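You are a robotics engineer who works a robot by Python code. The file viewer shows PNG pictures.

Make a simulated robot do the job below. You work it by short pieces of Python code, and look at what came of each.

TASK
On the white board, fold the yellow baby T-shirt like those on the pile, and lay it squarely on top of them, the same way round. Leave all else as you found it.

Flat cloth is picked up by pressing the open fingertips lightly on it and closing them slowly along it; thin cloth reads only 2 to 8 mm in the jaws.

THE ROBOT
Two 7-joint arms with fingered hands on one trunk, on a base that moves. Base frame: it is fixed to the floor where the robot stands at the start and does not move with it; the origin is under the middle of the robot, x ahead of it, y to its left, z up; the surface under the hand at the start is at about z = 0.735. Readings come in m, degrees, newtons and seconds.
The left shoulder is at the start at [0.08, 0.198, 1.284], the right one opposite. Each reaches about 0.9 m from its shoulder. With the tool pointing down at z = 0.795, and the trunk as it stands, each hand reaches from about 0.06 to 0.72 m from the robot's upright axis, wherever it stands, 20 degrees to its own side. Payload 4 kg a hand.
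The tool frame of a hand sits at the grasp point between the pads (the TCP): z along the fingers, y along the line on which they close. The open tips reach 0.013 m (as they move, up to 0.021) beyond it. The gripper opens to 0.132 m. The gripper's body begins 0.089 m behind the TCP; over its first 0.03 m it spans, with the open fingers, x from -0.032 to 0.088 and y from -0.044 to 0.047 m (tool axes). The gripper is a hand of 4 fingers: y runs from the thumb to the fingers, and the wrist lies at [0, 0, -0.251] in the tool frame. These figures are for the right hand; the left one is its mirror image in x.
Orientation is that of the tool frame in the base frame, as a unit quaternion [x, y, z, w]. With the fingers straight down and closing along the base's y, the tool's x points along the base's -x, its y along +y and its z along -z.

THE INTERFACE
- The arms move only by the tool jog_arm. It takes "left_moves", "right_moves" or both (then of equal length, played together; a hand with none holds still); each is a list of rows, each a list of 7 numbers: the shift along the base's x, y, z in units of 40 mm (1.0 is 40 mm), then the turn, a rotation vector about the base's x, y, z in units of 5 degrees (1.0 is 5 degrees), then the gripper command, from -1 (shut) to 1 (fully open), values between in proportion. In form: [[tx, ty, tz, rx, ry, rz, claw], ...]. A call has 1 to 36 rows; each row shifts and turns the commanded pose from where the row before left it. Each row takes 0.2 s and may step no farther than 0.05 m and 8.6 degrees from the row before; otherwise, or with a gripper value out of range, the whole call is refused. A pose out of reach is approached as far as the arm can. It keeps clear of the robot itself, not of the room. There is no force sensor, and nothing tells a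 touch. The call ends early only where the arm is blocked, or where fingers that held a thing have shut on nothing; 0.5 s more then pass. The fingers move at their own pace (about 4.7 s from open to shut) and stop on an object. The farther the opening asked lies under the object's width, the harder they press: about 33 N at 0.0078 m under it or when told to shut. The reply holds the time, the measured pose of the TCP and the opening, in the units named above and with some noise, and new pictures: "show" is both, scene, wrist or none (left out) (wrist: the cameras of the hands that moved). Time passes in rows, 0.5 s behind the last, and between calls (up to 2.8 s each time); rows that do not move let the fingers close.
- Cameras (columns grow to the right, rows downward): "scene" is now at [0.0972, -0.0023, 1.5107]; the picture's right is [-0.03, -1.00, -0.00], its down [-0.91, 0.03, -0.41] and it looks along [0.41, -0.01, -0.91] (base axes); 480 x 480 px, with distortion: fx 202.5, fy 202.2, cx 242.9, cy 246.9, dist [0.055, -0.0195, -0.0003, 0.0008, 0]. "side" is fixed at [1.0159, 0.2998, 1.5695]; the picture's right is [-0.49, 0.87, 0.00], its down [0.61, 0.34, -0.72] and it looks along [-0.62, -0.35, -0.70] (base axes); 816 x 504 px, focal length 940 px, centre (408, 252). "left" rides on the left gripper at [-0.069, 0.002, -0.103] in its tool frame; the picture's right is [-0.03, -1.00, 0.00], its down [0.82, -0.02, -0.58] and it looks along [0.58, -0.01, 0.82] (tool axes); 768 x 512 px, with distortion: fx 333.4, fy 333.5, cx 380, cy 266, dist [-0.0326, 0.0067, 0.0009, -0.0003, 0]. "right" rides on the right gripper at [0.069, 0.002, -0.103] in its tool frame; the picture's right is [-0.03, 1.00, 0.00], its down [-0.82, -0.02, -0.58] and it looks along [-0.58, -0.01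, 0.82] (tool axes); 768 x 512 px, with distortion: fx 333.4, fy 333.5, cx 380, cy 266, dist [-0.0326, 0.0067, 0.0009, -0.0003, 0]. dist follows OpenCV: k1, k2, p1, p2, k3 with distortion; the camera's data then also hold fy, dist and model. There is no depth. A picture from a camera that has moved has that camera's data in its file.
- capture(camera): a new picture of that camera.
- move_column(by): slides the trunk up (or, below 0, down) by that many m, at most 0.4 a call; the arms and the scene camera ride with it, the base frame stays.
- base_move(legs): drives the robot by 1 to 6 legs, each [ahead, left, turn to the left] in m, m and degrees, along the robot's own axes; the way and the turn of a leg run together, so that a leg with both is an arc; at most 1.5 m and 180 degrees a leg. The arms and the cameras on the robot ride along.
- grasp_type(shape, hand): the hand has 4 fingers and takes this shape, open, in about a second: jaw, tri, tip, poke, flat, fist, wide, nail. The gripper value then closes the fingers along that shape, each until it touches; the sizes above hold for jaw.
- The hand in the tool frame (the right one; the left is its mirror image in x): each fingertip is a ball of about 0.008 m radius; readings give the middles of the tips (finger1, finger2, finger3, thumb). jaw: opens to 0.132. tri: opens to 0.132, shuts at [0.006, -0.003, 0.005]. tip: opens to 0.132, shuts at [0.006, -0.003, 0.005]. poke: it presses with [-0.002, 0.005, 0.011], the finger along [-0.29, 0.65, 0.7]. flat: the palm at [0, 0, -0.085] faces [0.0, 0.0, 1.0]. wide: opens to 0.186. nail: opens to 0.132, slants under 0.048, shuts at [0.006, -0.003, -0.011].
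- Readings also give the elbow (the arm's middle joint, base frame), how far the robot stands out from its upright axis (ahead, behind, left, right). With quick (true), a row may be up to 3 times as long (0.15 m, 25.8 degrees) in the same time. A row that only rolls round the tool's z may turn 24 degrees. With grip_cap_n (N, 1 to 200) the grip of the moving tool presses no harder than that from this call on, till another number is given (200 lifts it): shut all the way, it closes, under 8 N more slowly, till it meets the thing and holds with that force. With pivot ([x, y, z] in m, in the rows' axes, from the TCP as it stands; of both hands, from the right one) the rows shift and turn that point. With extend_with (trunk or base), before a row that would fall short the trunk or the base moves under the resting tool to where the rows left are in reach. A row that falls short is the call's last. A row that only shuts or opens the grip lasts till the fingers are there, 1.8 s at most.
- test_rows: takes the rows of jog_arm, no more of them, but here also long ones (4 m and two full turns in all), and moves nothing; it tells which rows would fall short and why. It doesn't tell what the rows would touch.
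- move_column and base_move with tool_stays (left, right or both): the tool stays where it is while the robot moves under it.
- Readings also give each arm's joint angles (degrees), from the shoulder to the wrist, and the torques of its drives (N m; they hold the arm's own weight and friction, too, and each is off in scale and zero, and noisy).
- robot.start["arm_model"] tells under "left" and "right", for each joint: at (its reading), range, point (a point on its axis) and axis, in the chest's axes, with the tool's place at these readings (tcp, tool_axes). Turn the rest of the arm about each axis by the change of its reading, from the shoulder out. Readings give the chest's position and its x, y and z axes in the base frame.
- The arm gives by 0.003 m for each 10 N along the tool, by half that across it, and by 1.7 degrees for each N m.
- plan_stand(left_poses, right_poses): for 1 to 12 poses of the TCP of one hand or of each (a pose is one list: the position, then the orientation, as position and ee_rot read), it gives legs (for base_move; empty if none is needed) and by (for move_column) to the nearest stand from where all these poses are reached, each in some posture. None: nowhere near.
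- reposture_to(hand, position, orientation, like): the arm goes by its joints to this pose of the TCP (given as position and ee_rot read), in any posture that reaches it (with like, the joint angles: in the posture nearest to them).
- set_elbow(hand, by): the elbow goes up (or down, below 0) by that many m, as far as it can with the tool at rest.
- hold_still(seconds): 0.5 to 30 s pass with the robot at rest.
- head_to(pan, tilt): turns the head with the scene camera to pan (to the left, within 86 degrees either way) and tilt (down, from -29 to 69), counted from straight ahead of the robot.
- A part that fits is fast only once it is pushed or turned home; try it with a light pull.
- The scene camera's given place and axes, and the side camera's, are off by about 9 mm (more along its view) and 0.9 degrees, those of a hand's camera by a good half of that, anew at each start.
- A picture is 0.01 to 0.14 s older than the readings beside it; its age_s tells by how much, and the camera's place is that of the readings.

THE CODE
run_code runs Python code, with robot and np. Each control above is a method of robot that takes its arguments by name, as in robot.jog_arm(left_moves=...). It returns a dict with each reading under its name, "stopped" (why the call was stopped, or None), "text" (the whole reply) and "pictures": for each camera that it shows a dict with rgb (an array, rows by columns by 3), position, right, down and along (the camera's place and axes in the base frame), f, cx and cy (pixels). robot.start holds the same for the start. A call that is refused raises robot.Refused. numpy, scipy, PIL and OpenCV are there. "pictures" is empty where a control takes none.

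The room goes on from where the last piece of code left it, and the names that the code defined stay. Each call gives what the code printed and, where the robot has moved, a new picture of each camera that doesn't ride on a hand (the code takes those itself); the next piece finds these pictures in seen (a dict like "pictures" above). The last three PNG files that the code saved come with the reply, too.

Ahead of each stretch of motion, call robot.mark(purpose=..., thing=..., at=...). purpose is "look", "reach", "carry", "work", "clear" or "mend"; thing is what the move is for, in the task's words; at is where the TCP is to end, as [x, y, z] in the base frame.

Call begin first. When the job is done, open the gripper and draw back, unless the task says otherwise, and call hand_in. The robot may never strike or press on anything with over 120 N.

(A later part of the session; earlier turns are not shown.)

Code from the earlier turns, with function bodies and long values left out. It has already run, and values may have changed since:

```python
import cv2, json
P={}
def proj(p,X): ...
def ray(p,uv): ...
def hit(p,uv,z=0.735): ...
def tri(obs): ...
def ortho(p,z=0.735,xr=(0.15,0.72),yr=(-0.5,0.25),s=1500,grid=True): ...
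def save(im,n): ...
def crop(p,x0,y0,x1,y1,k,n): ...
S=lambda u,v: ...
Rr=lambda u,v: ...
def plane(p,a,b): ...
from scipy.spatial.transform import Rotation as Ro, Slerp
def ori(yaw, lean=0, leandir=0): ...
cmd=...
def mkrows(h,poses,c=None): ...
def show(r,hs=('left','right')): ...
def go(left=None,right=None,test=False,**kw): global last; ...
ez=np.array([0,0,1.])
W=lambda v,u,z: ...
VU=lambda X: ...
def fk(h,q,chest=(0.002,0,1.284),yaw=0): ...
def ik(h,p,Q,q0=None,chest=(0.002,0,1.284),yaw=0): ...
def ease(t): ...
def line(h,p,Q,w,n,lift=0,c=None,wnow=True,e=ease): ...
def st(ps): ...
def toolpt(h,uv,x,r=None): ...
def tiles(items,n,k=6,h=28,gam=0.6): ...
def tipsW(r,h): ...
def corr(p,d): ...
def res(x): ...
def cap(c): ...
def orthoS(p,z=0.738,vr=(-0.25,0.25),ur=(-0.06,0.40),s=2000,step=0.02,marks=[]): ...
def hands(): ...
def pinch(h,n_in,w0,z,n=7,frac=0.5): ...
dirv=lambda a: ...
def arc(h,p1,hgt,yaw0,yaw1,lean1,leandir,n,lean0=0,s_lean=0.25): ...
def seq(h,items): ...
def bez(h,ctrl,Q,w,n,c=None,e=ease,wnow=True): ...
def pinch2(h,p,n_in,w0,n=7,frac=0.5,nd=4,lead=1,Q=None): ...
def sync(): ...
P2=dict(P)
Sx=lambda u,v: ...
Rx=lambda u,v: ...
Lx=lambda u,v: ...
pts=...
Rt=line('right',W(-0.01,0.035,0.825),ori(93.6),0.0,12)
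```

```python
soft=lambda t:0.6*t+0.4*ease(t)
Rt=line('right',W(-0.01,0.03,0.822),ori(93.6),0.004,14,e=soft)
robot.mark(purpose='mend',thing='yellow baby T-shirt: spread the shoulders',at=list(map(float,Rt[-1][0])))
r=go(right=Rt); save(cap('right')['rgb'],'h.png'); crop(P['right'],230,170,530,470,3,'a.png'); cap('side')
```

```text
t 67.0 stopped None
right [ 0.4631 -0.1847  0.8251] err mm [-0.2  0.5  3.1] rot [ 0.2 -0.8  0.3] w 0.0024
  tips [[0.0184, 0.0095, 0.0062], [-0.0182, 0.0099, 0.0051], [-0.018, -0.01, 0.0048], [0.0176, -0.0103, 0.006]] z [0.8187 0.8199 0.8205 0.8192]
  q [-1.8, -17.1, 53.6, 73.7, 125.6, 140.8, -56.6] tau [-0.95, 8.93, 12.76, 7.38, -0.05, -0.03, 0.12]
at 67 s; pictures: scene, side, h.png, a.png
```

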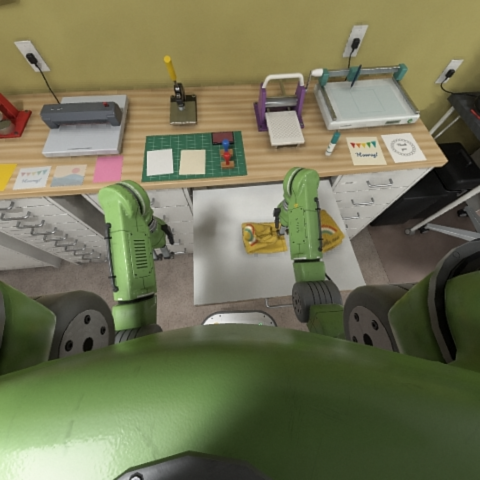

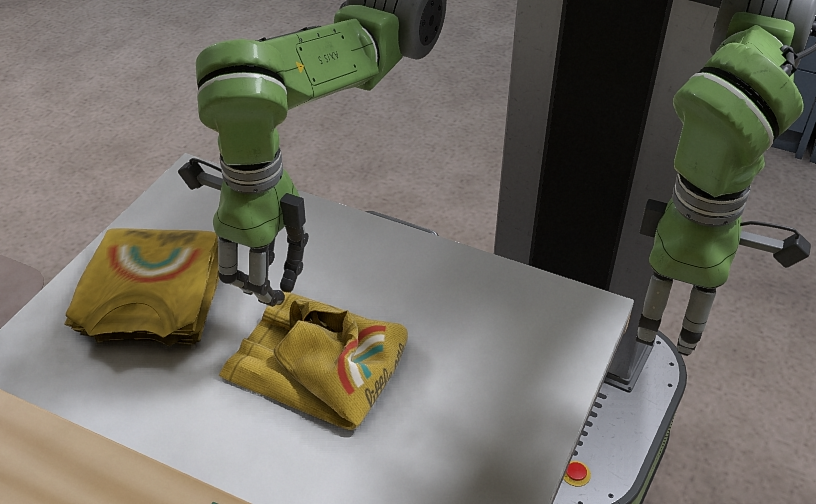

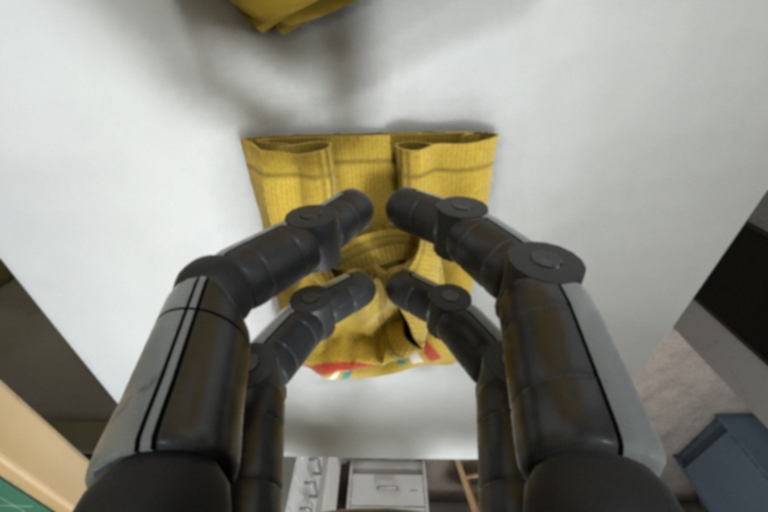

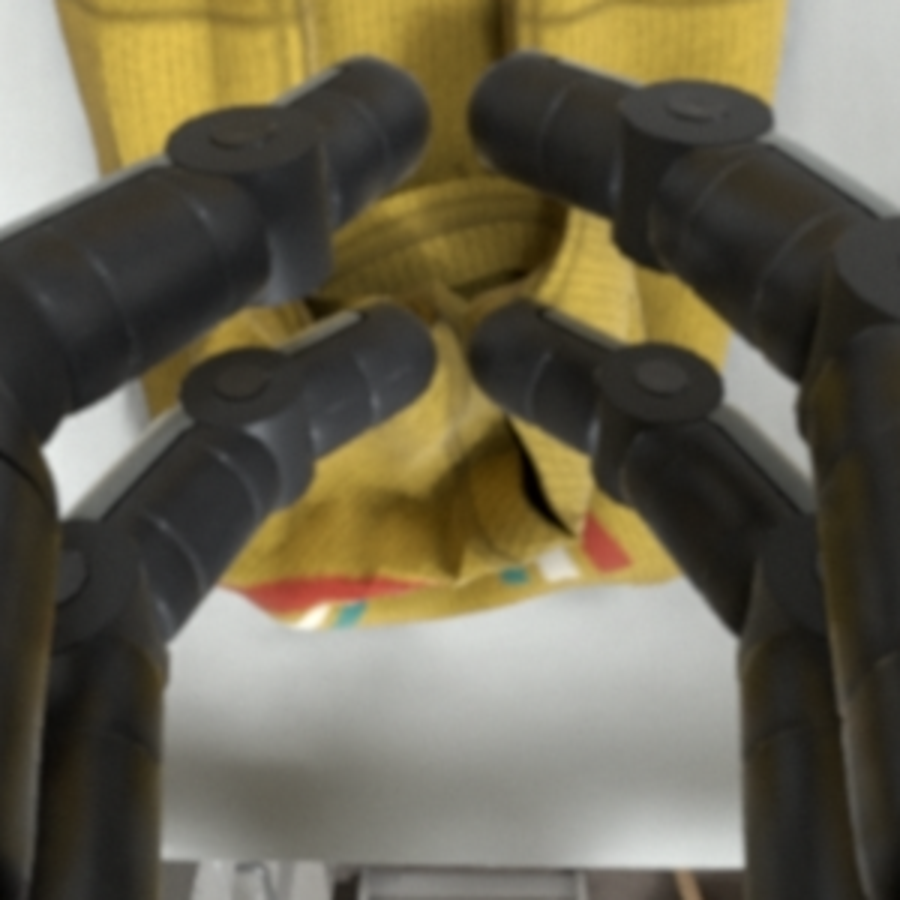

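```python
P3=dict(P); Nx=lambda u,v:(230+u/3-.33,170+v/3-.33)
pts={'corner':[(P2['right'],Rx(88,405)),(P3['right'],Nx(572,195))],
'neckbase':[(P2['right'],Rx(240,515)),(P3['right'],Nx(548,283))],
'neckV':[(P2['right'],Rx(675,435)),(P3['right'],Nx(572,533)),(P2['side'],Sx(610,215))],
'farbase':[(P2['right'],Rx(272,600)),(P3['right'],Nx(435,322)),(P2['side'],Sx(270,285))],
'ridge':[(P2['right'],Rx(152,540)),(P3['right'],Nx(470,178))],
'ribedge':[(P2['right'],Rx(275,540)),(P3['right'],Nx(470,285))],
'wallbend':[(P2['right'],Rx(225,290)),(P3['right'],Nx(635,250))]}
for n,o in pts.items():
    X,e=tri(o); print(n,VU(X),round(X[2],4),e)
print(robot.test_rows(right_moves=[[0,0,0,0,0,0,-0.94]])['text']); print(tipsW(last,'right'))
im=P3['right']['rgb'][220:380,300:460]; im=cv2.resize(im,None,fx=7,fy=7,interpolation=cv2.INTER_CUBIC); im=cv2.addWeighted(im,2.2,cv2.GaussianBlur(im,(0,0),12),-1.2,0); save(im,'a.png')
im=P2['right']['rgb'][100:240,410:610]; im=cv2.resize(im,None,fx=6,fy=6,interpolation=cv2.INTER_CUBIC); im=cv2.addWeighted(im,2.2,cv2.GaussianBlur(im,(0,0),10),-1.2,0); save(im,'b.png')
```

```text
corner [-0.0306  0.0431] 0.7826 [array([2.4, 3.6]), array([ 3.6, -3. ])]
neckbase [-0.0229  0.0597] 0.7911 [array([-3.6, -4.8]), array([-4.3,  4.4])]
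neckV [-0.0328  0.115 ] 0.7958 [array([ 1.3, -0.9]), array([0.9, 0.7]), array([-1. ,  0.7])]
farbase [-0.0056  0.0694] 0.7854 [array([0.2, 0.4]), array([ 0.2, -0.5]), array([ 0.1, -0.1])]
ridge [-0.01    0.0525] 0.7668 [array([-2.4, -3.2]), array([-3.1,  3.2])]
ribedge [-0.0112  0.0709] 0.7734 [array([-0.8, -1.3]), array([-1.2,  1.1])]
wallbend [-0.0437  0.0613] 0.7725 [array([1.7, 2.5]), array([ 2.2, -1.8])]
every row is in reach
right fingertips at the last pose, as now bent (base frame): [[0.455, -0.203, 0.819], [0.452, -0.167, 0.82], [0.472, -0.165, 0.82], [0.475, -0.201, 0.819]]
[[ 0.455  -0.2037  0.8187]
 [ 0.4521 -0.1672  0.8199]
 [ 0.4719 -0.166   0.8205]
 [ 0.4747 -0.2015  0.8192]]
at 67 s; pictures: scene, side, a.png, b.png
```

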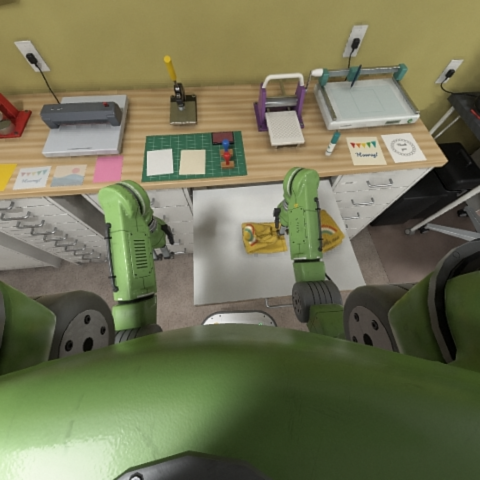

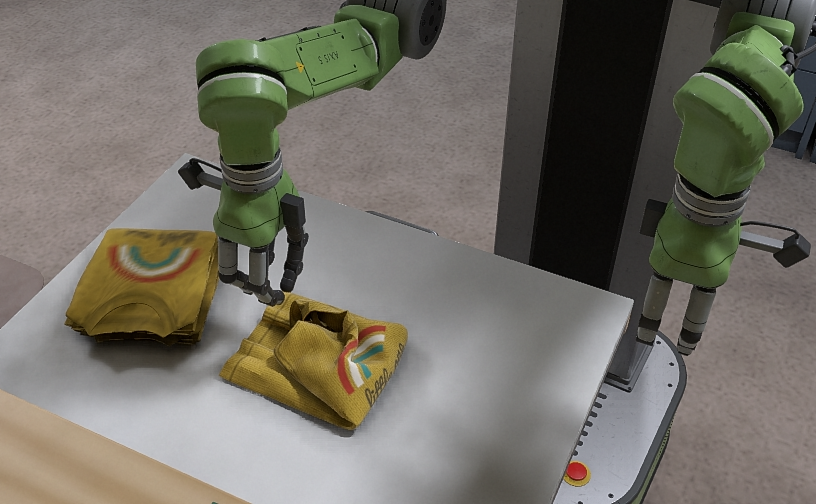

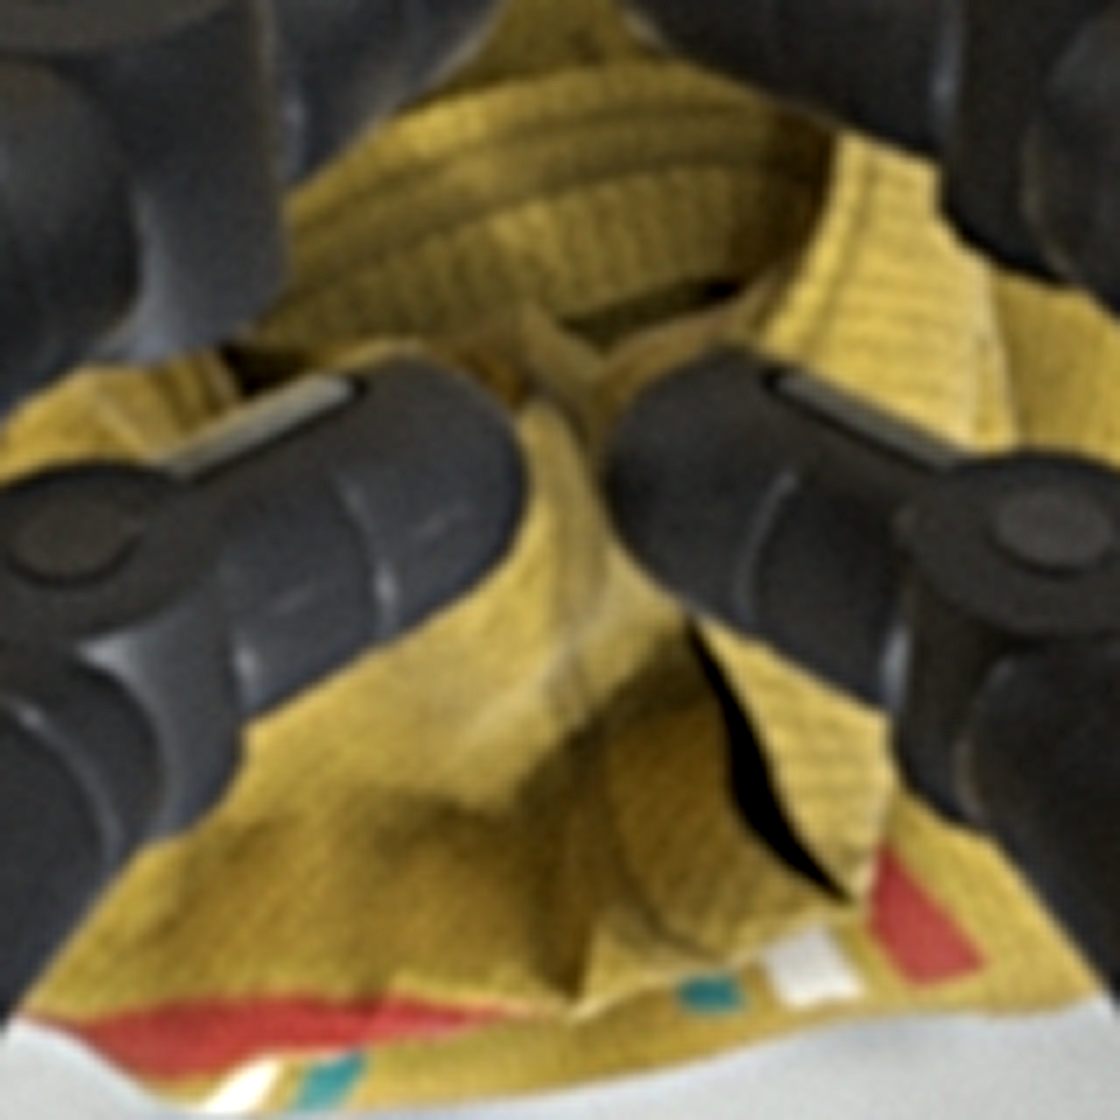

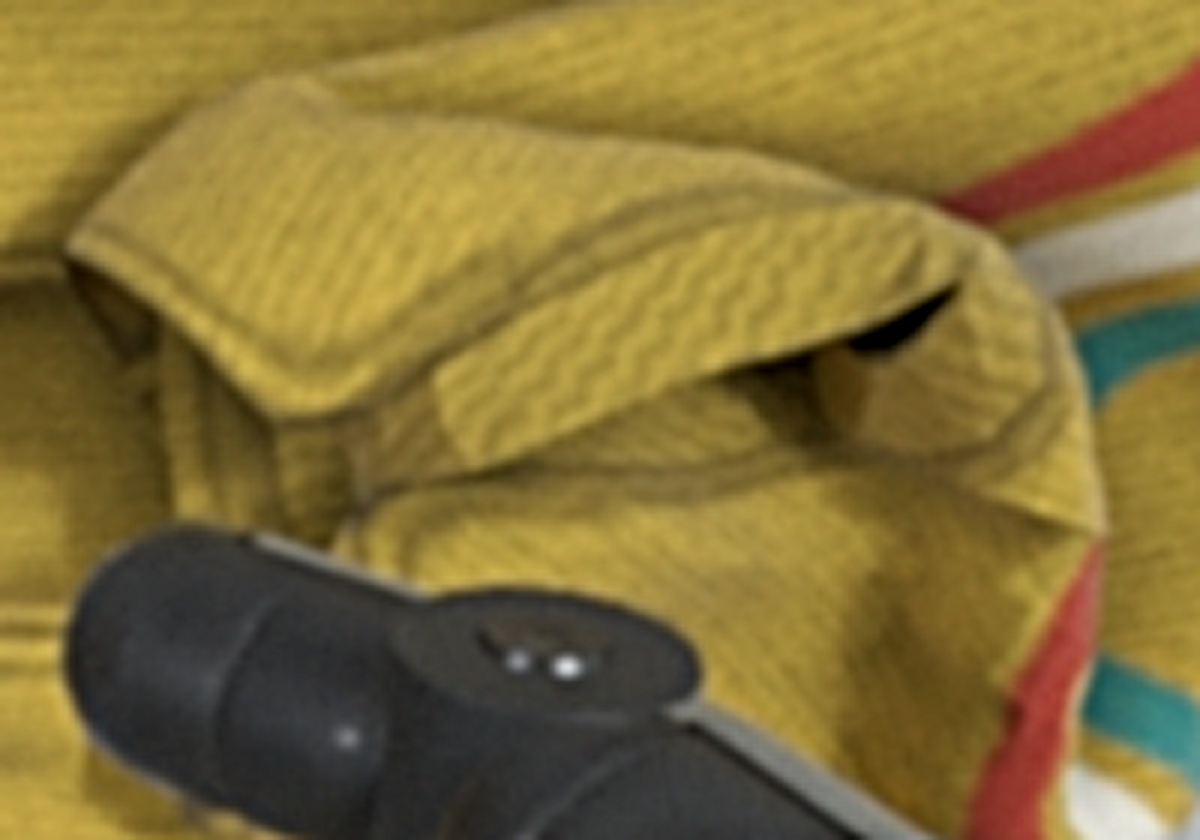

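```python
sync()
PV=np.array([-0.018,0,0.004])
def tcp(X,Q,pv=PV): return np.array(X)-Q.apply(pv)
Q=ori(93.6,8,3.6); X=W(-0.030,0.057,0.7785)
Rt=bez('right',[tcp(W(-0.028,0.046,0.81),Q),tcp(W(-0.03,0.05,0.785),Q),tcp(X,Q)],Q,0.022,8)
robot.mark(purpose='mend',thing='yellow baby T-shirt: pinch the near shoulder',at=list(map(float,Rt[-1][0])))
r=go(right=Rt); save(cap('right')['rgb'],'h.png'); crop(P['right'],260,200,520,420,4,'a.png'); cap('side'); crop(P['side'],240,250,420,440,5,'b.png')
```

```text
t 69.2 stopped None
right [ 0.4437 -0.1776  0.7825] err mm [ 0.3 -0.2  0. ] rot [ 0.  -0.1 -0.1] w 0.0197
  tips [[0.0178, 0.0187, 0.0056], [-0.018, 0.0187, 0.0054], [-0.0174, -0.0198, 0.0049], [0.0176, -0.0194, 0.006]] z [0.7795 0.7797 0.7749 0.7739]
  q [-3.2, -13.0, 49.7, 65.6, 124.4, 142.2, -55.9] tau [-0.66, 9.53, 13.07, 7.25, -0.13, 0.19, 0.03]
at 69 s; pictures: scene, side, h.png, a.png, b.png
```

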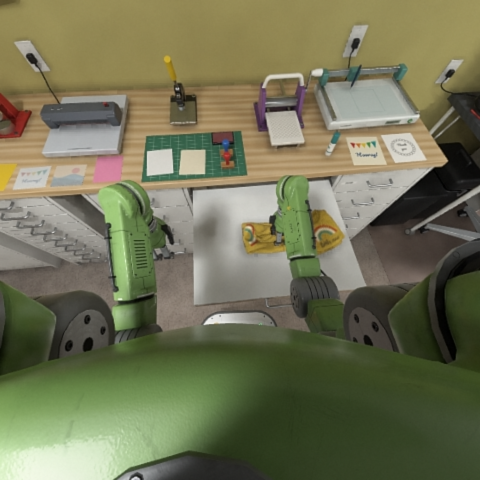

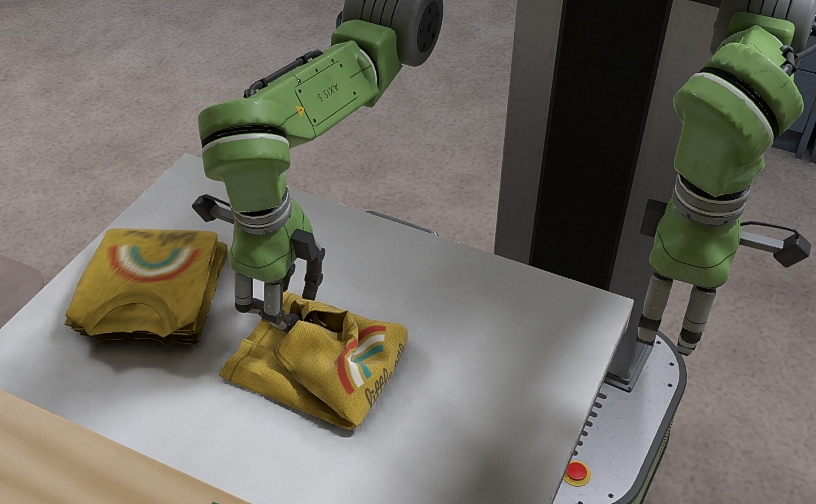

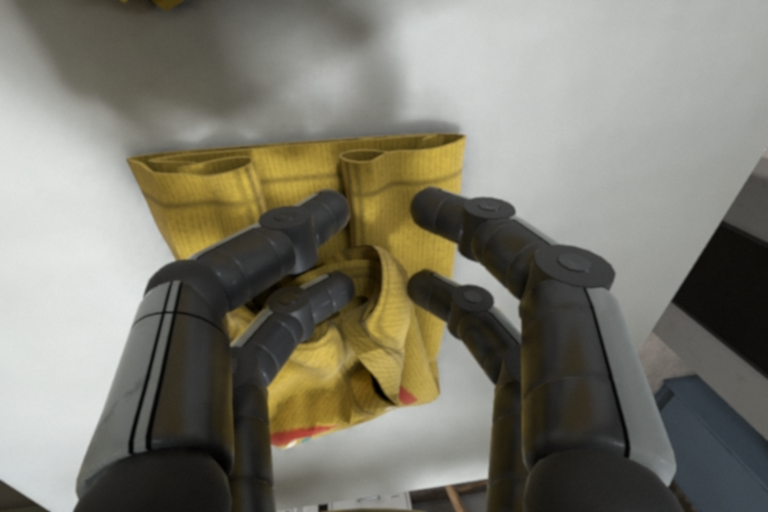

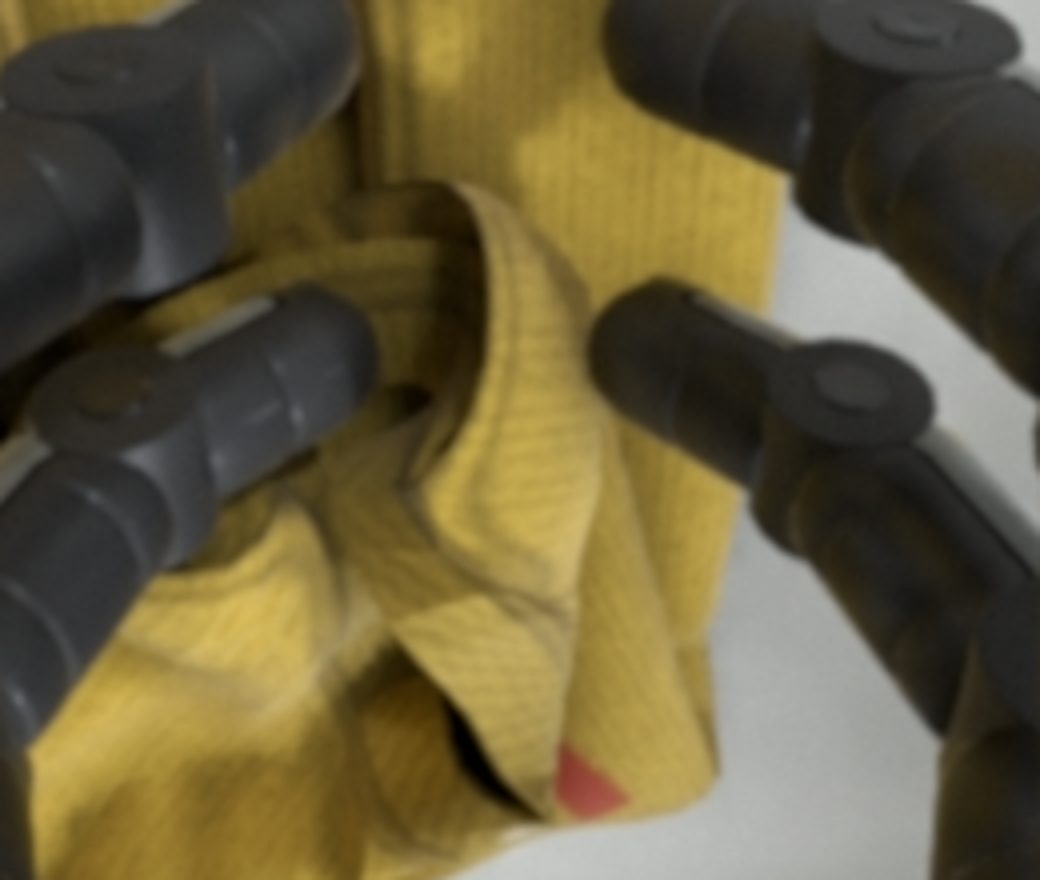

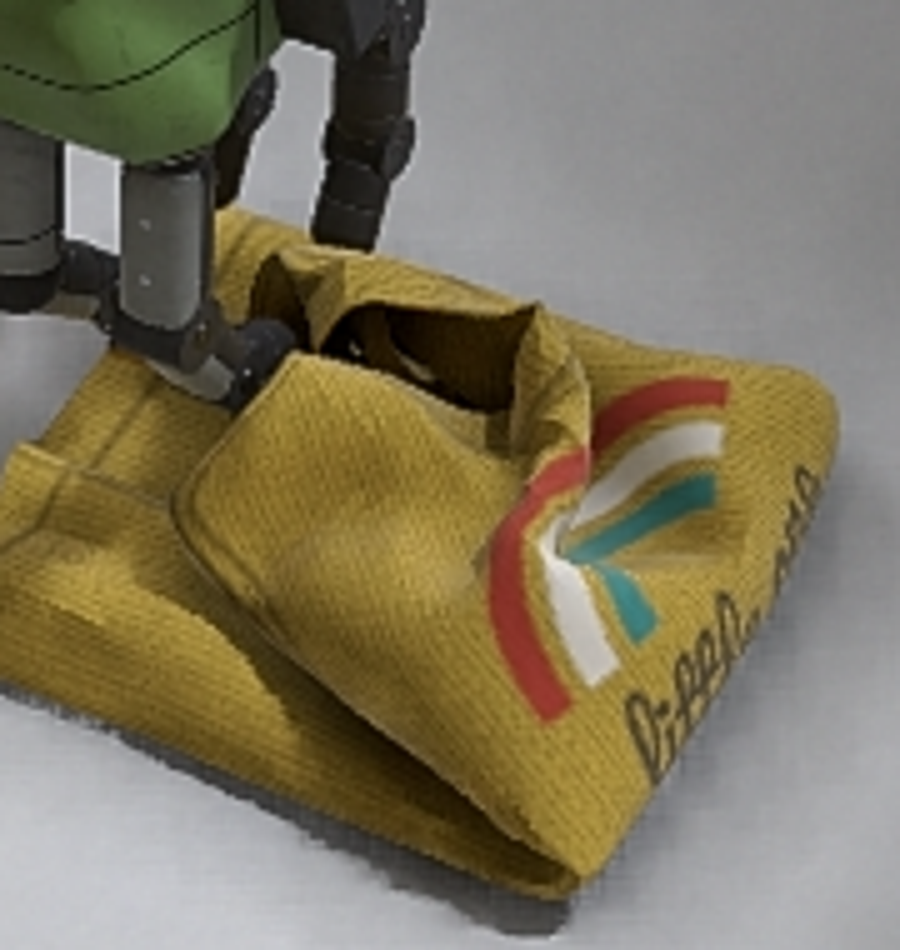

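```python
def pivline(h,X1,Q1,w,n,pv,c=None,lift=0,e=soft):
    c=c or cmd[h]; X0=c['p']+c['R'].apply(pv); sl=Slerp([0,1],Ro.concatenate([c['R'],Q1])); out=[]
    for i in range(1,n+1):
        s=float(np.clip(e(i/n),0,1)); Q=sl(s); out.append((X0+(X1-X0)*s+ez*lift*np.sin(np.pi*s)-Q.apply(pv),Q,w))
    return out
c=cmd['right']; Rt=[(c['p'],c['R'],w) for w in (0.014,0.007,0,0,0)]
Rt+=pivline('right',W(-0.066,0.027,0.766),ori(28.6,30,-61.4),0,14,PV,c=st(Rt),lift=0.004)
t=go(right=Rt,test=True)
if 'every row' in t['text']:
    robot.mark(purpose='mend',thing='yellow baby T-shirt: draw the near shoulder out',at=list(map(float,Rt[-1][0])))
    r=go(right=Rt); save(cap('right')['rgb'],'h.png'); cap('side'); crop(P['side'],200,250,420,440,5,'b.png'); cap('left'); crop(P['left'],320,340,540,510,4,'a.png')
```

```text
every row is in reach
right fingertips at the last pose, as now bent (base frame): [[0.368, -0.193, 0.774], [0.4, -0.176, 0.775], [0.415, -0.205, 0.756], [0.383, -0.222, 0.755]]
t 74.9 stopped None
right [ 0.3925 -0.202   0.7695] err mm [-0.3  0.1  0. ] rot [-0.1  0.3  0.1] w 0.0
  tips [[0.0176, 0.0049, 0.0063], [-0.019, 0.0063, 0.0033], [-0.0179, -0.0084, 0.0026], [0.0192, -0.0021, 0.0048]] z [0.7666 0.7697 0.7629 0.7644]
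  q [17.1, -11.5, 41.9, 65.5, 133.7, 158.4, -18.2] tau [-0.69, 9.42, 12.27, 6.53, 0.14, 0.66, 0.06]
at 75 s; pictures: scene, side, h.png, b.png, a.png
```

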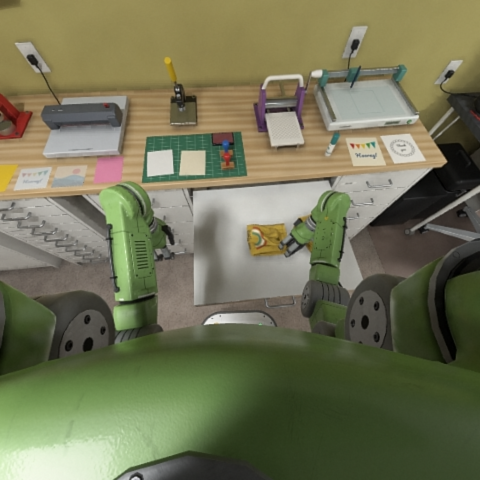

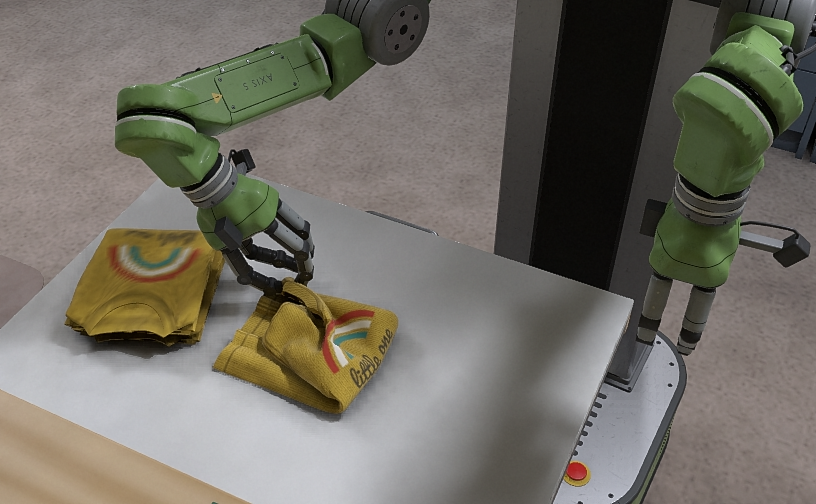

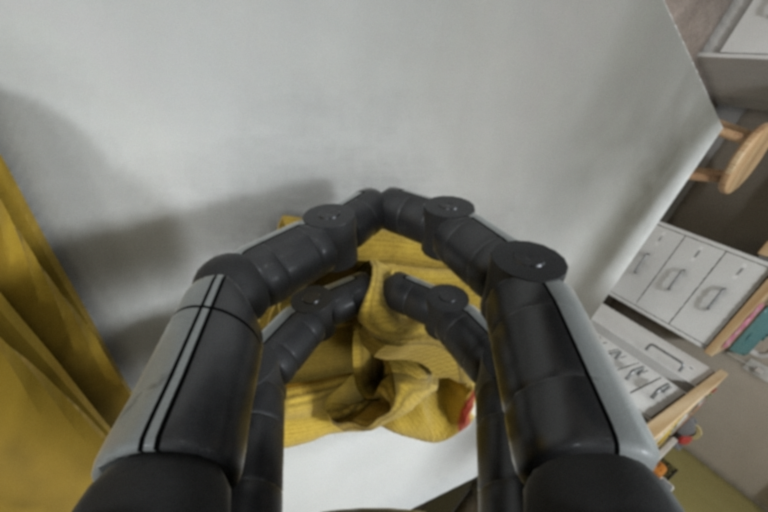

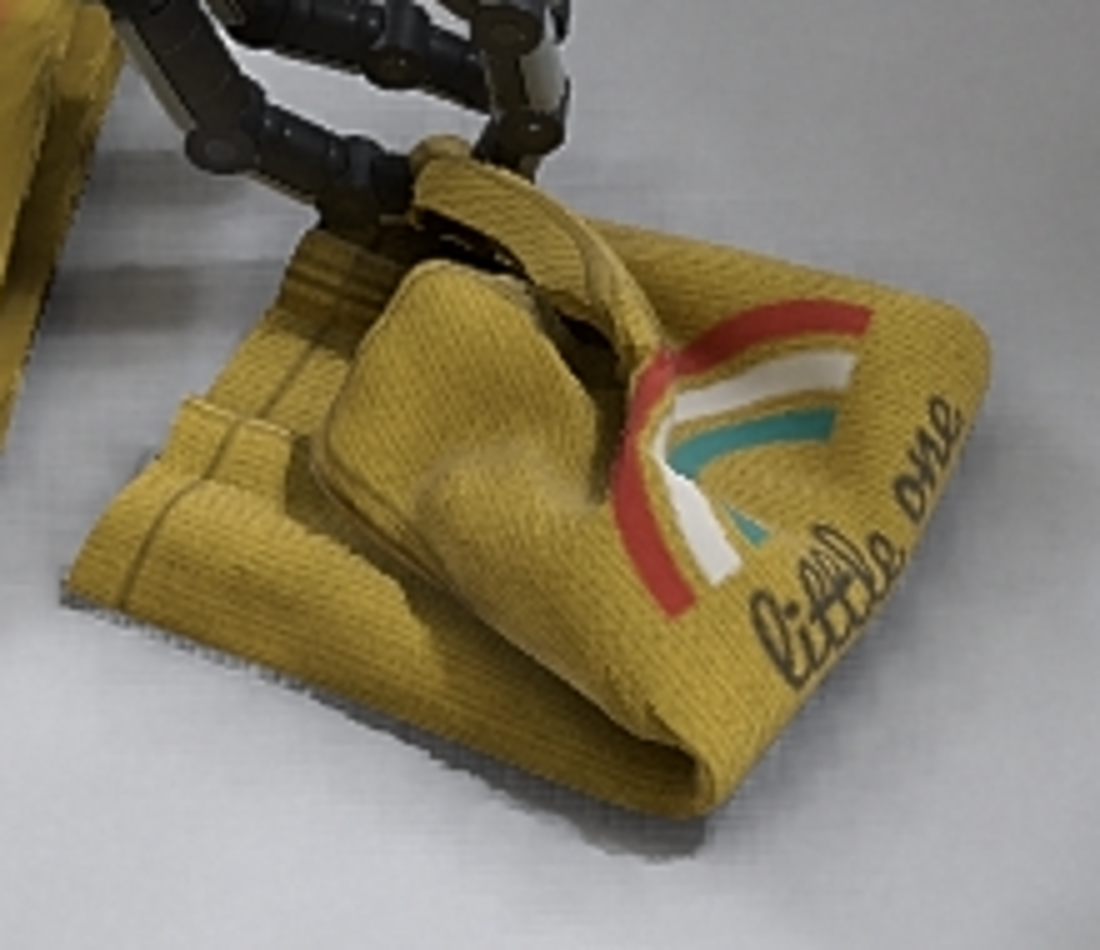

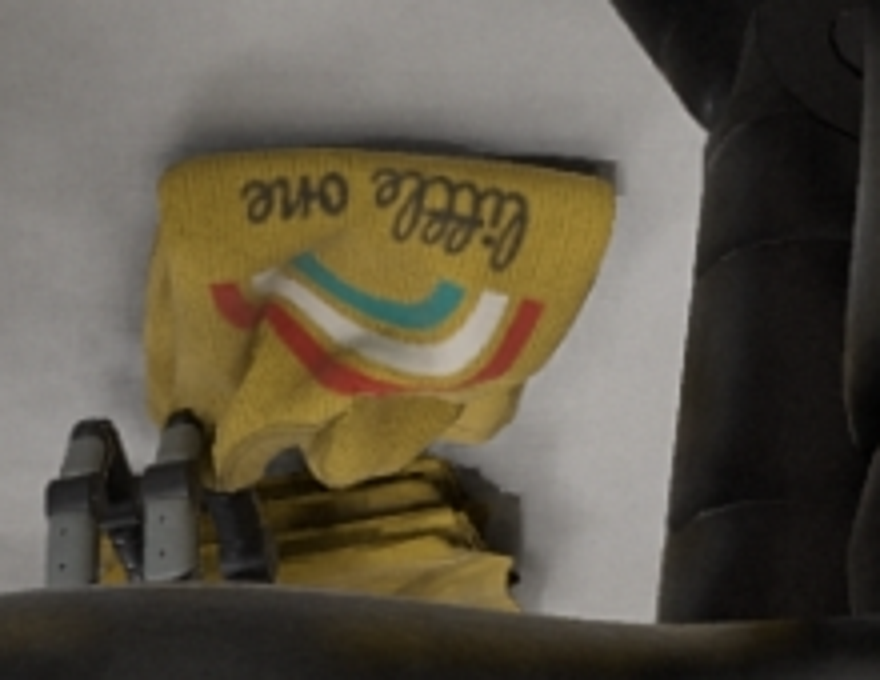

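```python
cap('scene'); P4=dict(P)
def sharp(p,x0,y0,x1,y1,k,n,g=0.8):
    im=p['rgb'][y0:y1,x0:x1]; im=cv2.resize(im,None,fx=k,fy=k,interpolation=cv2.INTER_CUBIC); im=cv2.addWeighted(im,1.8,cv2.GaussianBlur(im,(0,0),1.6*k),-0.8,0); save((255*(im/255.)**g).astype(np.uint8),n)
sharp(P['right'],260,240,500,460,5,'a.png'); sharp(P['left'],340,390,470,480,9,'b.png'); sharp(P['side'],240,260,370,390,8,'c.png')
```

```text
at 75 s; pictures: a.png, b.png, c.png
```

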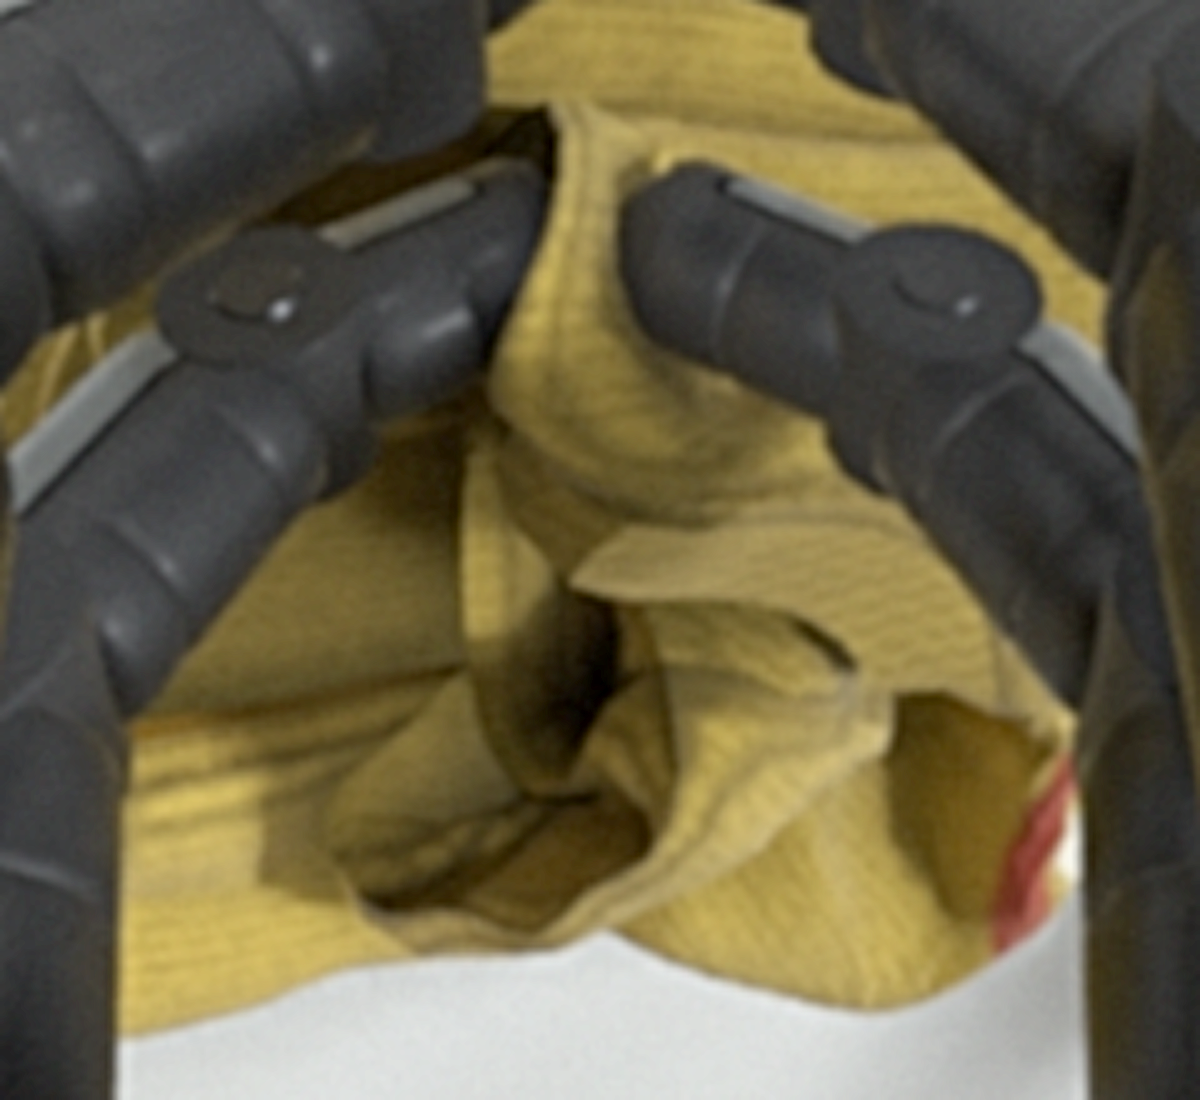

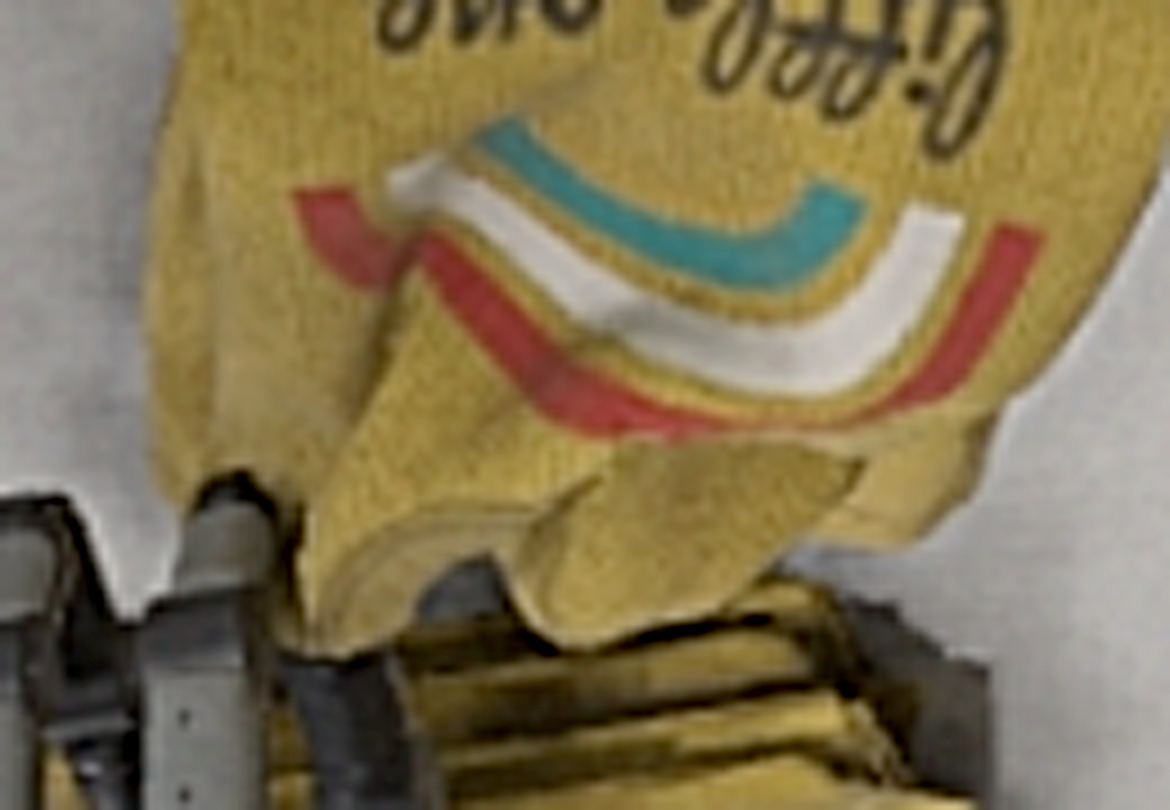

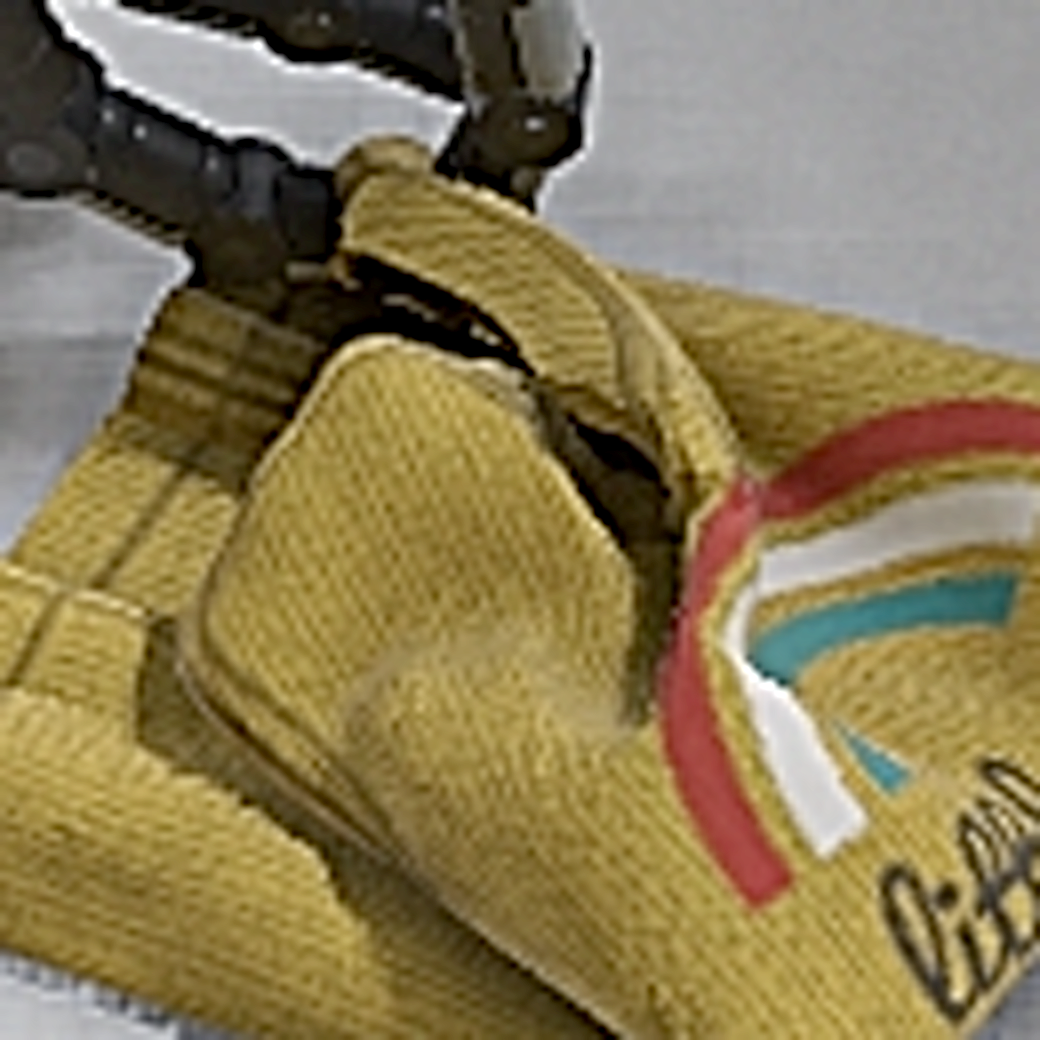

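```python
Sx=lambda u,v:(240+u/8-.44,260+v/8-.44); Rx=lambda u,v:(260+u/5-.4,240+v/5-.4); Lx=lambda u,v:(340+u/9-.44,390+v/9-.44)
pts={'farbase':[('side',Sx(365,345)),('right',Rx(675,680)),('left',Lx(565,645))],
'armhole':[('side',Sx(190,660)),('right',Rx(365,912))],
'nearcolpt':[('side',Sx(345,248)),('right',Rx(572,580))],
'ribbend':[('side',Sx(535,380)),('right',Rx(858,680))],
'redtop':[('side',Sx(742,478)),('right',Rx(1070,745)),('left',Lx(422,232))],
'redFar':[('side',Sx(760,910)),('left',Lx(1045,235))],
}
for n,o in pts.items():
    X,e=tri([(P[c],uv) for c,uv in o]); print(n,VU(X),round(X[2],4),e)
# match the shoulder seam between the views
seamR=[Rx(*q) for q in [(675,680),(678,750),(665,820),(640,870),(590,895),(545,935),(470,918),(410,910),(365,912)]]
seamS=np.array([Sx(*q) for q in [(365,345),(335,355),(300,405),(262,460),(235,520),(205,585),(185,640),(195,690)]])
ss=np.vstack([np.linspace(a,b,12) for a,b in zip(seamS[:-1],seamS[1:])])
for uv in seamR:
    best=min((tri([(P['right'],uv),(P['side'],tuple(s_))]) for s_ in ss),key=lambda t:np.abs(t[1]).sum()); print(VU(best[0]),round(best[0][2],4),best[1])
save(orthoS(P['side'],z=0.742,vr=(-0.12,0.12),ur=(-0.08,0.25),s=3000),'a.png')
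print([ (VU(x),x[2]) for x in tipsW(last,'right')])
```

```text
farbase [-0.0227  0.043 ] 0.7826 [array([0.8, 1.2]), array([-2.4, 15.4]), array([-4.3, -2.6])]
armhole [0.022  0.0376] 0.7607 [array([-0.5,  0. ]), array([ 0.9, -0.6])]
nearcolpt [-0.042   0.0266] 0.7786 [array([ 0.1, -0. ]), array([-0.2,  0.1])]
ribbend [-0.0284  0.0658] 0.7825 [array([-0.4,  0.2]), array([ 0.8, -0.4])]
redtop [-0.0307  0.103 ] 0.775 [array([4. , 1.8]), array([ -2.7, -33.9]), array([10.4, 14.4])]
redFar [0.0363 0.1383] 0.7755 [array([0.3, 1. ]), array([-0.5,  0.8])]
[-0.0279  0.0412] 0.7797 [array([-4.6,  2.7]), array([ 2. , -0.6])]
[-0.024   0.0424] 0.7836 [array([-1.9,  1.2]), array([ 0.9, -0.2])]
[-0.0193  0.0421] 0.7867 [array([ 0.1, -0. ]), array([-0.,  0.])]
[-0.014   0.0412] 0.7875 [array([ 0.1, -0. ]), array([-0.,  0.])]
[-0.0077  0.04  ] 0.7846 [array([ 0., -0.]), array([-0.,  0.])]
[0.     0.0394] 0.7825 [array([ 0.2, -0.1]), array([-0.1,  0. ])]
[0.0066 0.0375] 0.7746 [array([ 0.2, -0.1]), array([-0.1,  0. ])]
[0.0137 0.0364] 0.7676 [array([-0.1,  0.1]), array([ 0.1, -0. ])]
[0.02  0.036] 0.7622 [array([ 0.5, -0.3]), array([-0.3,  0. ])]
[(array([-0.1008,  0.0169]), np.float64(0.7666031177957184)), (array([-0.0676,  0.0322]), np.float64(0.7697014418805904)), (array([-0.063 ,  0.0199]), np.float64(0.7629403208931285)), (array([-0.0994,  0.01  ]), np.float64(0.7643986944230429))]
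at 75 s; pictures: a.png
```

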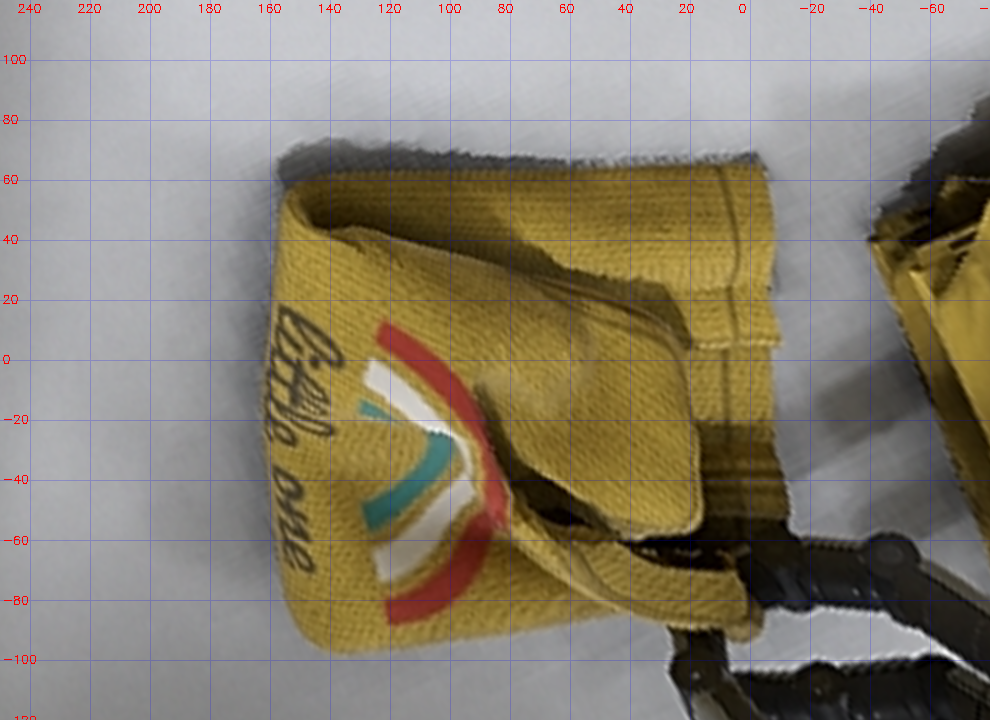

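```python
def caps(h,p,Q,w,q=None,chest=None):
    f=np.clip((w-0.0)/0.026,0,1); y=w/2+0.008
    ch=[(y,0.002+0.003*f,.0085),(y+0.020-0.007*f,-0.014-0.003*f,.011),(0.042+0.002*f+max(0,w-0.026)*0.25,-0.044-0.003*f,.013),(0.032,-0.095,.013)]
    out=[]; T=lambda x:np.array(p)+Q.apply(x); m=1 if h=='right' else -1
    for sx in(-.018,.018):
        for sy in(-1,1):
            for a,b in zip(ch[:-1],ch[1:]): out.append((T([sx,sy*a[0],a[1]]),T([sx,sy*b[0],b[1]]),max(a[2],b[2])))
    out.append((T([0,0,-0.13]),T([0,0,-0.25]),0.05)); out.append((T([m*0.072,0,-0.11]),T([m*0.03,0,-0.16]),0.022))
    if q is not None:
        pts=fk(h,q,chest)[2]; out.append((pts[5],pts[4],0.058)); out.append((pts[4],pts[3],0.06)); out.append((pts[3],pts[2],0.065))
    return out
def mind(A,B):
    t=np.linspace(0,1,9)[:,None]; best=(9,)
    for i,(a,b,r) in enumerate(A):
        pa=a+(b-a)*t
        for j,(c,d,s_) in enumerate(B):
            pb=c+(d-c)*t; D=np.linalg.norm(pa[:,None]-pb[None],axis=-1).min()-r-s_
            if D<best[0]: best=(round(D,4),i,j)
    return best
chest=np.array(last['chest position']); print(chest)
qR0=last['right_joint angles']; qL0=np.array(last['left_joint angles'])
PVL=np.array([0.018,0,0.004])   # left, psi=3.6: tool +x points to -v
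for dz in [0,-0.06]:
  ch=chest+ez*dz
  for Rl,Rd in [(30,215),(35,200)]:
    QR=ori(15,Rl,Rd); pR=tcp(W(-0.072,0.022,0.772),QR); qR,e,er=ik('right',pR,QR,qR0,ch); print('dz',dz,'R',Rl,Rd,np.round(qR),round(e,1))
    for nm,X,l in [('pick',W(-0.010,0.048,0.783),20),('pick',W(-0.010,0.048,0.783),30),('end',W(0.056,0.02,0.768),0),('end',W(0.056,0.02,0.768),15)]:
        QL=ori(3.6,l,273.6); pL=tcp(X,QL,PVL); q0=np.array([-45,40,20,25,140,110,-90.]); qL,e,er=ik('left',pL,QL,q0,ch)
        print('   L',nm,l,np.round(qL),round(e,1),round(er,1),mind(caps('left',pL,QL,0.02,qL,ch),caps('right',pR,QR,0,qR,ch)))
```

```text
[ 0.0017 -0.0002  1.2835]
dz 0 R 30 215 [ 16. -13. -12. 131. 163. 109.  27.] 4.6
   L pick 20 [-48.  67. -12.  19. 134. 106. -70.] 4.3 2.1 (np.float64(0.0361), 14, 14)
   L pick 30 [-50.  66. -12.  19. 128. 109. -70.] 16.1 7.8 (np.float64(0.0166), 14, 14)
   L end 0 [-40.  66. -12.  19. 156.  84. -71.] 5.1 2.3 (np.float64(0.1032), 7, 1)
   L end 15 [-44.  67. -12.  19. 144.  90. -67.] 20.9 9.5 (np.float64(0.0714), 14, 14)
dz 0 R 35 200 [  6. -20. -12. 134. 163.  87.  44.] 6.4
   L pick 20 [-48.  67. -12.  19. 134. 106. -70.] 4.3 2.1 (np.float64(0.04), 7, 0)
   L pick 30 [-50.  66. -12.  19. 128. 109. -70.] 16.1 7.8 (np.float64(0.0294), 14, 14)
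   L end 0 [-40.  66. -12.  19. 156.  84. -71.] 5.1 2.3 (np.float64(0.104), 14, 14)
   L end 15 [-44.  67. -12.  19. 144.  90. -67.] 20.9 9.5 (np.float64(0.0766), 14, 14)
dz -0.06 R 30 215 [ 20. -13. -12. 139. 163. 119.  21.] 0.9
   L pick 20 [-48.  57.  10.  15. 126. 121. -80.] 0.0 0.0 (np.float64(0.0396), 7, 0)
   L pick 30 [-50.  71. -12.  19. 121. 121. -78.] 9.1 4.4 (np.float64(0.0348), 14, 14)
   L end 0 [-40.  57.   6.  21. 149. 102. -78.] 0.0 0.0 (np.float64(0.1032), 7, 1)
   L end 15 [-44.  72. -12.  19. 139. 101. -73.] 13.2 6.3 (np.float64(0.0902), 14, 14)
dz -0.06 R 35 200 [ 12. -19. -12. 143. 163. 101.  34.] 3.5
   L pick 20 [-48.  57.  10.  15. 126. 121. -80.] 0.0 0.0 (np.float64(0.04), 7, 0)
   L pick 30 [-50.  71. -12.  19. 121. 121. -78.] 9.1 4.4 (np.float64(0.036), 14, 14)
   L end 0 [-40.  57.   6.  21. 149. 102. -78.] 0.0 0.0 (np.float64(0.1061), 7, 1)
   L end 15 [-44.  72. -12.  19. 139. 101. -73.] 13.2 6.3 (np.float64(0.0862), 14, 14)
at 75 s; pictures: none, as the robot has not moved
```

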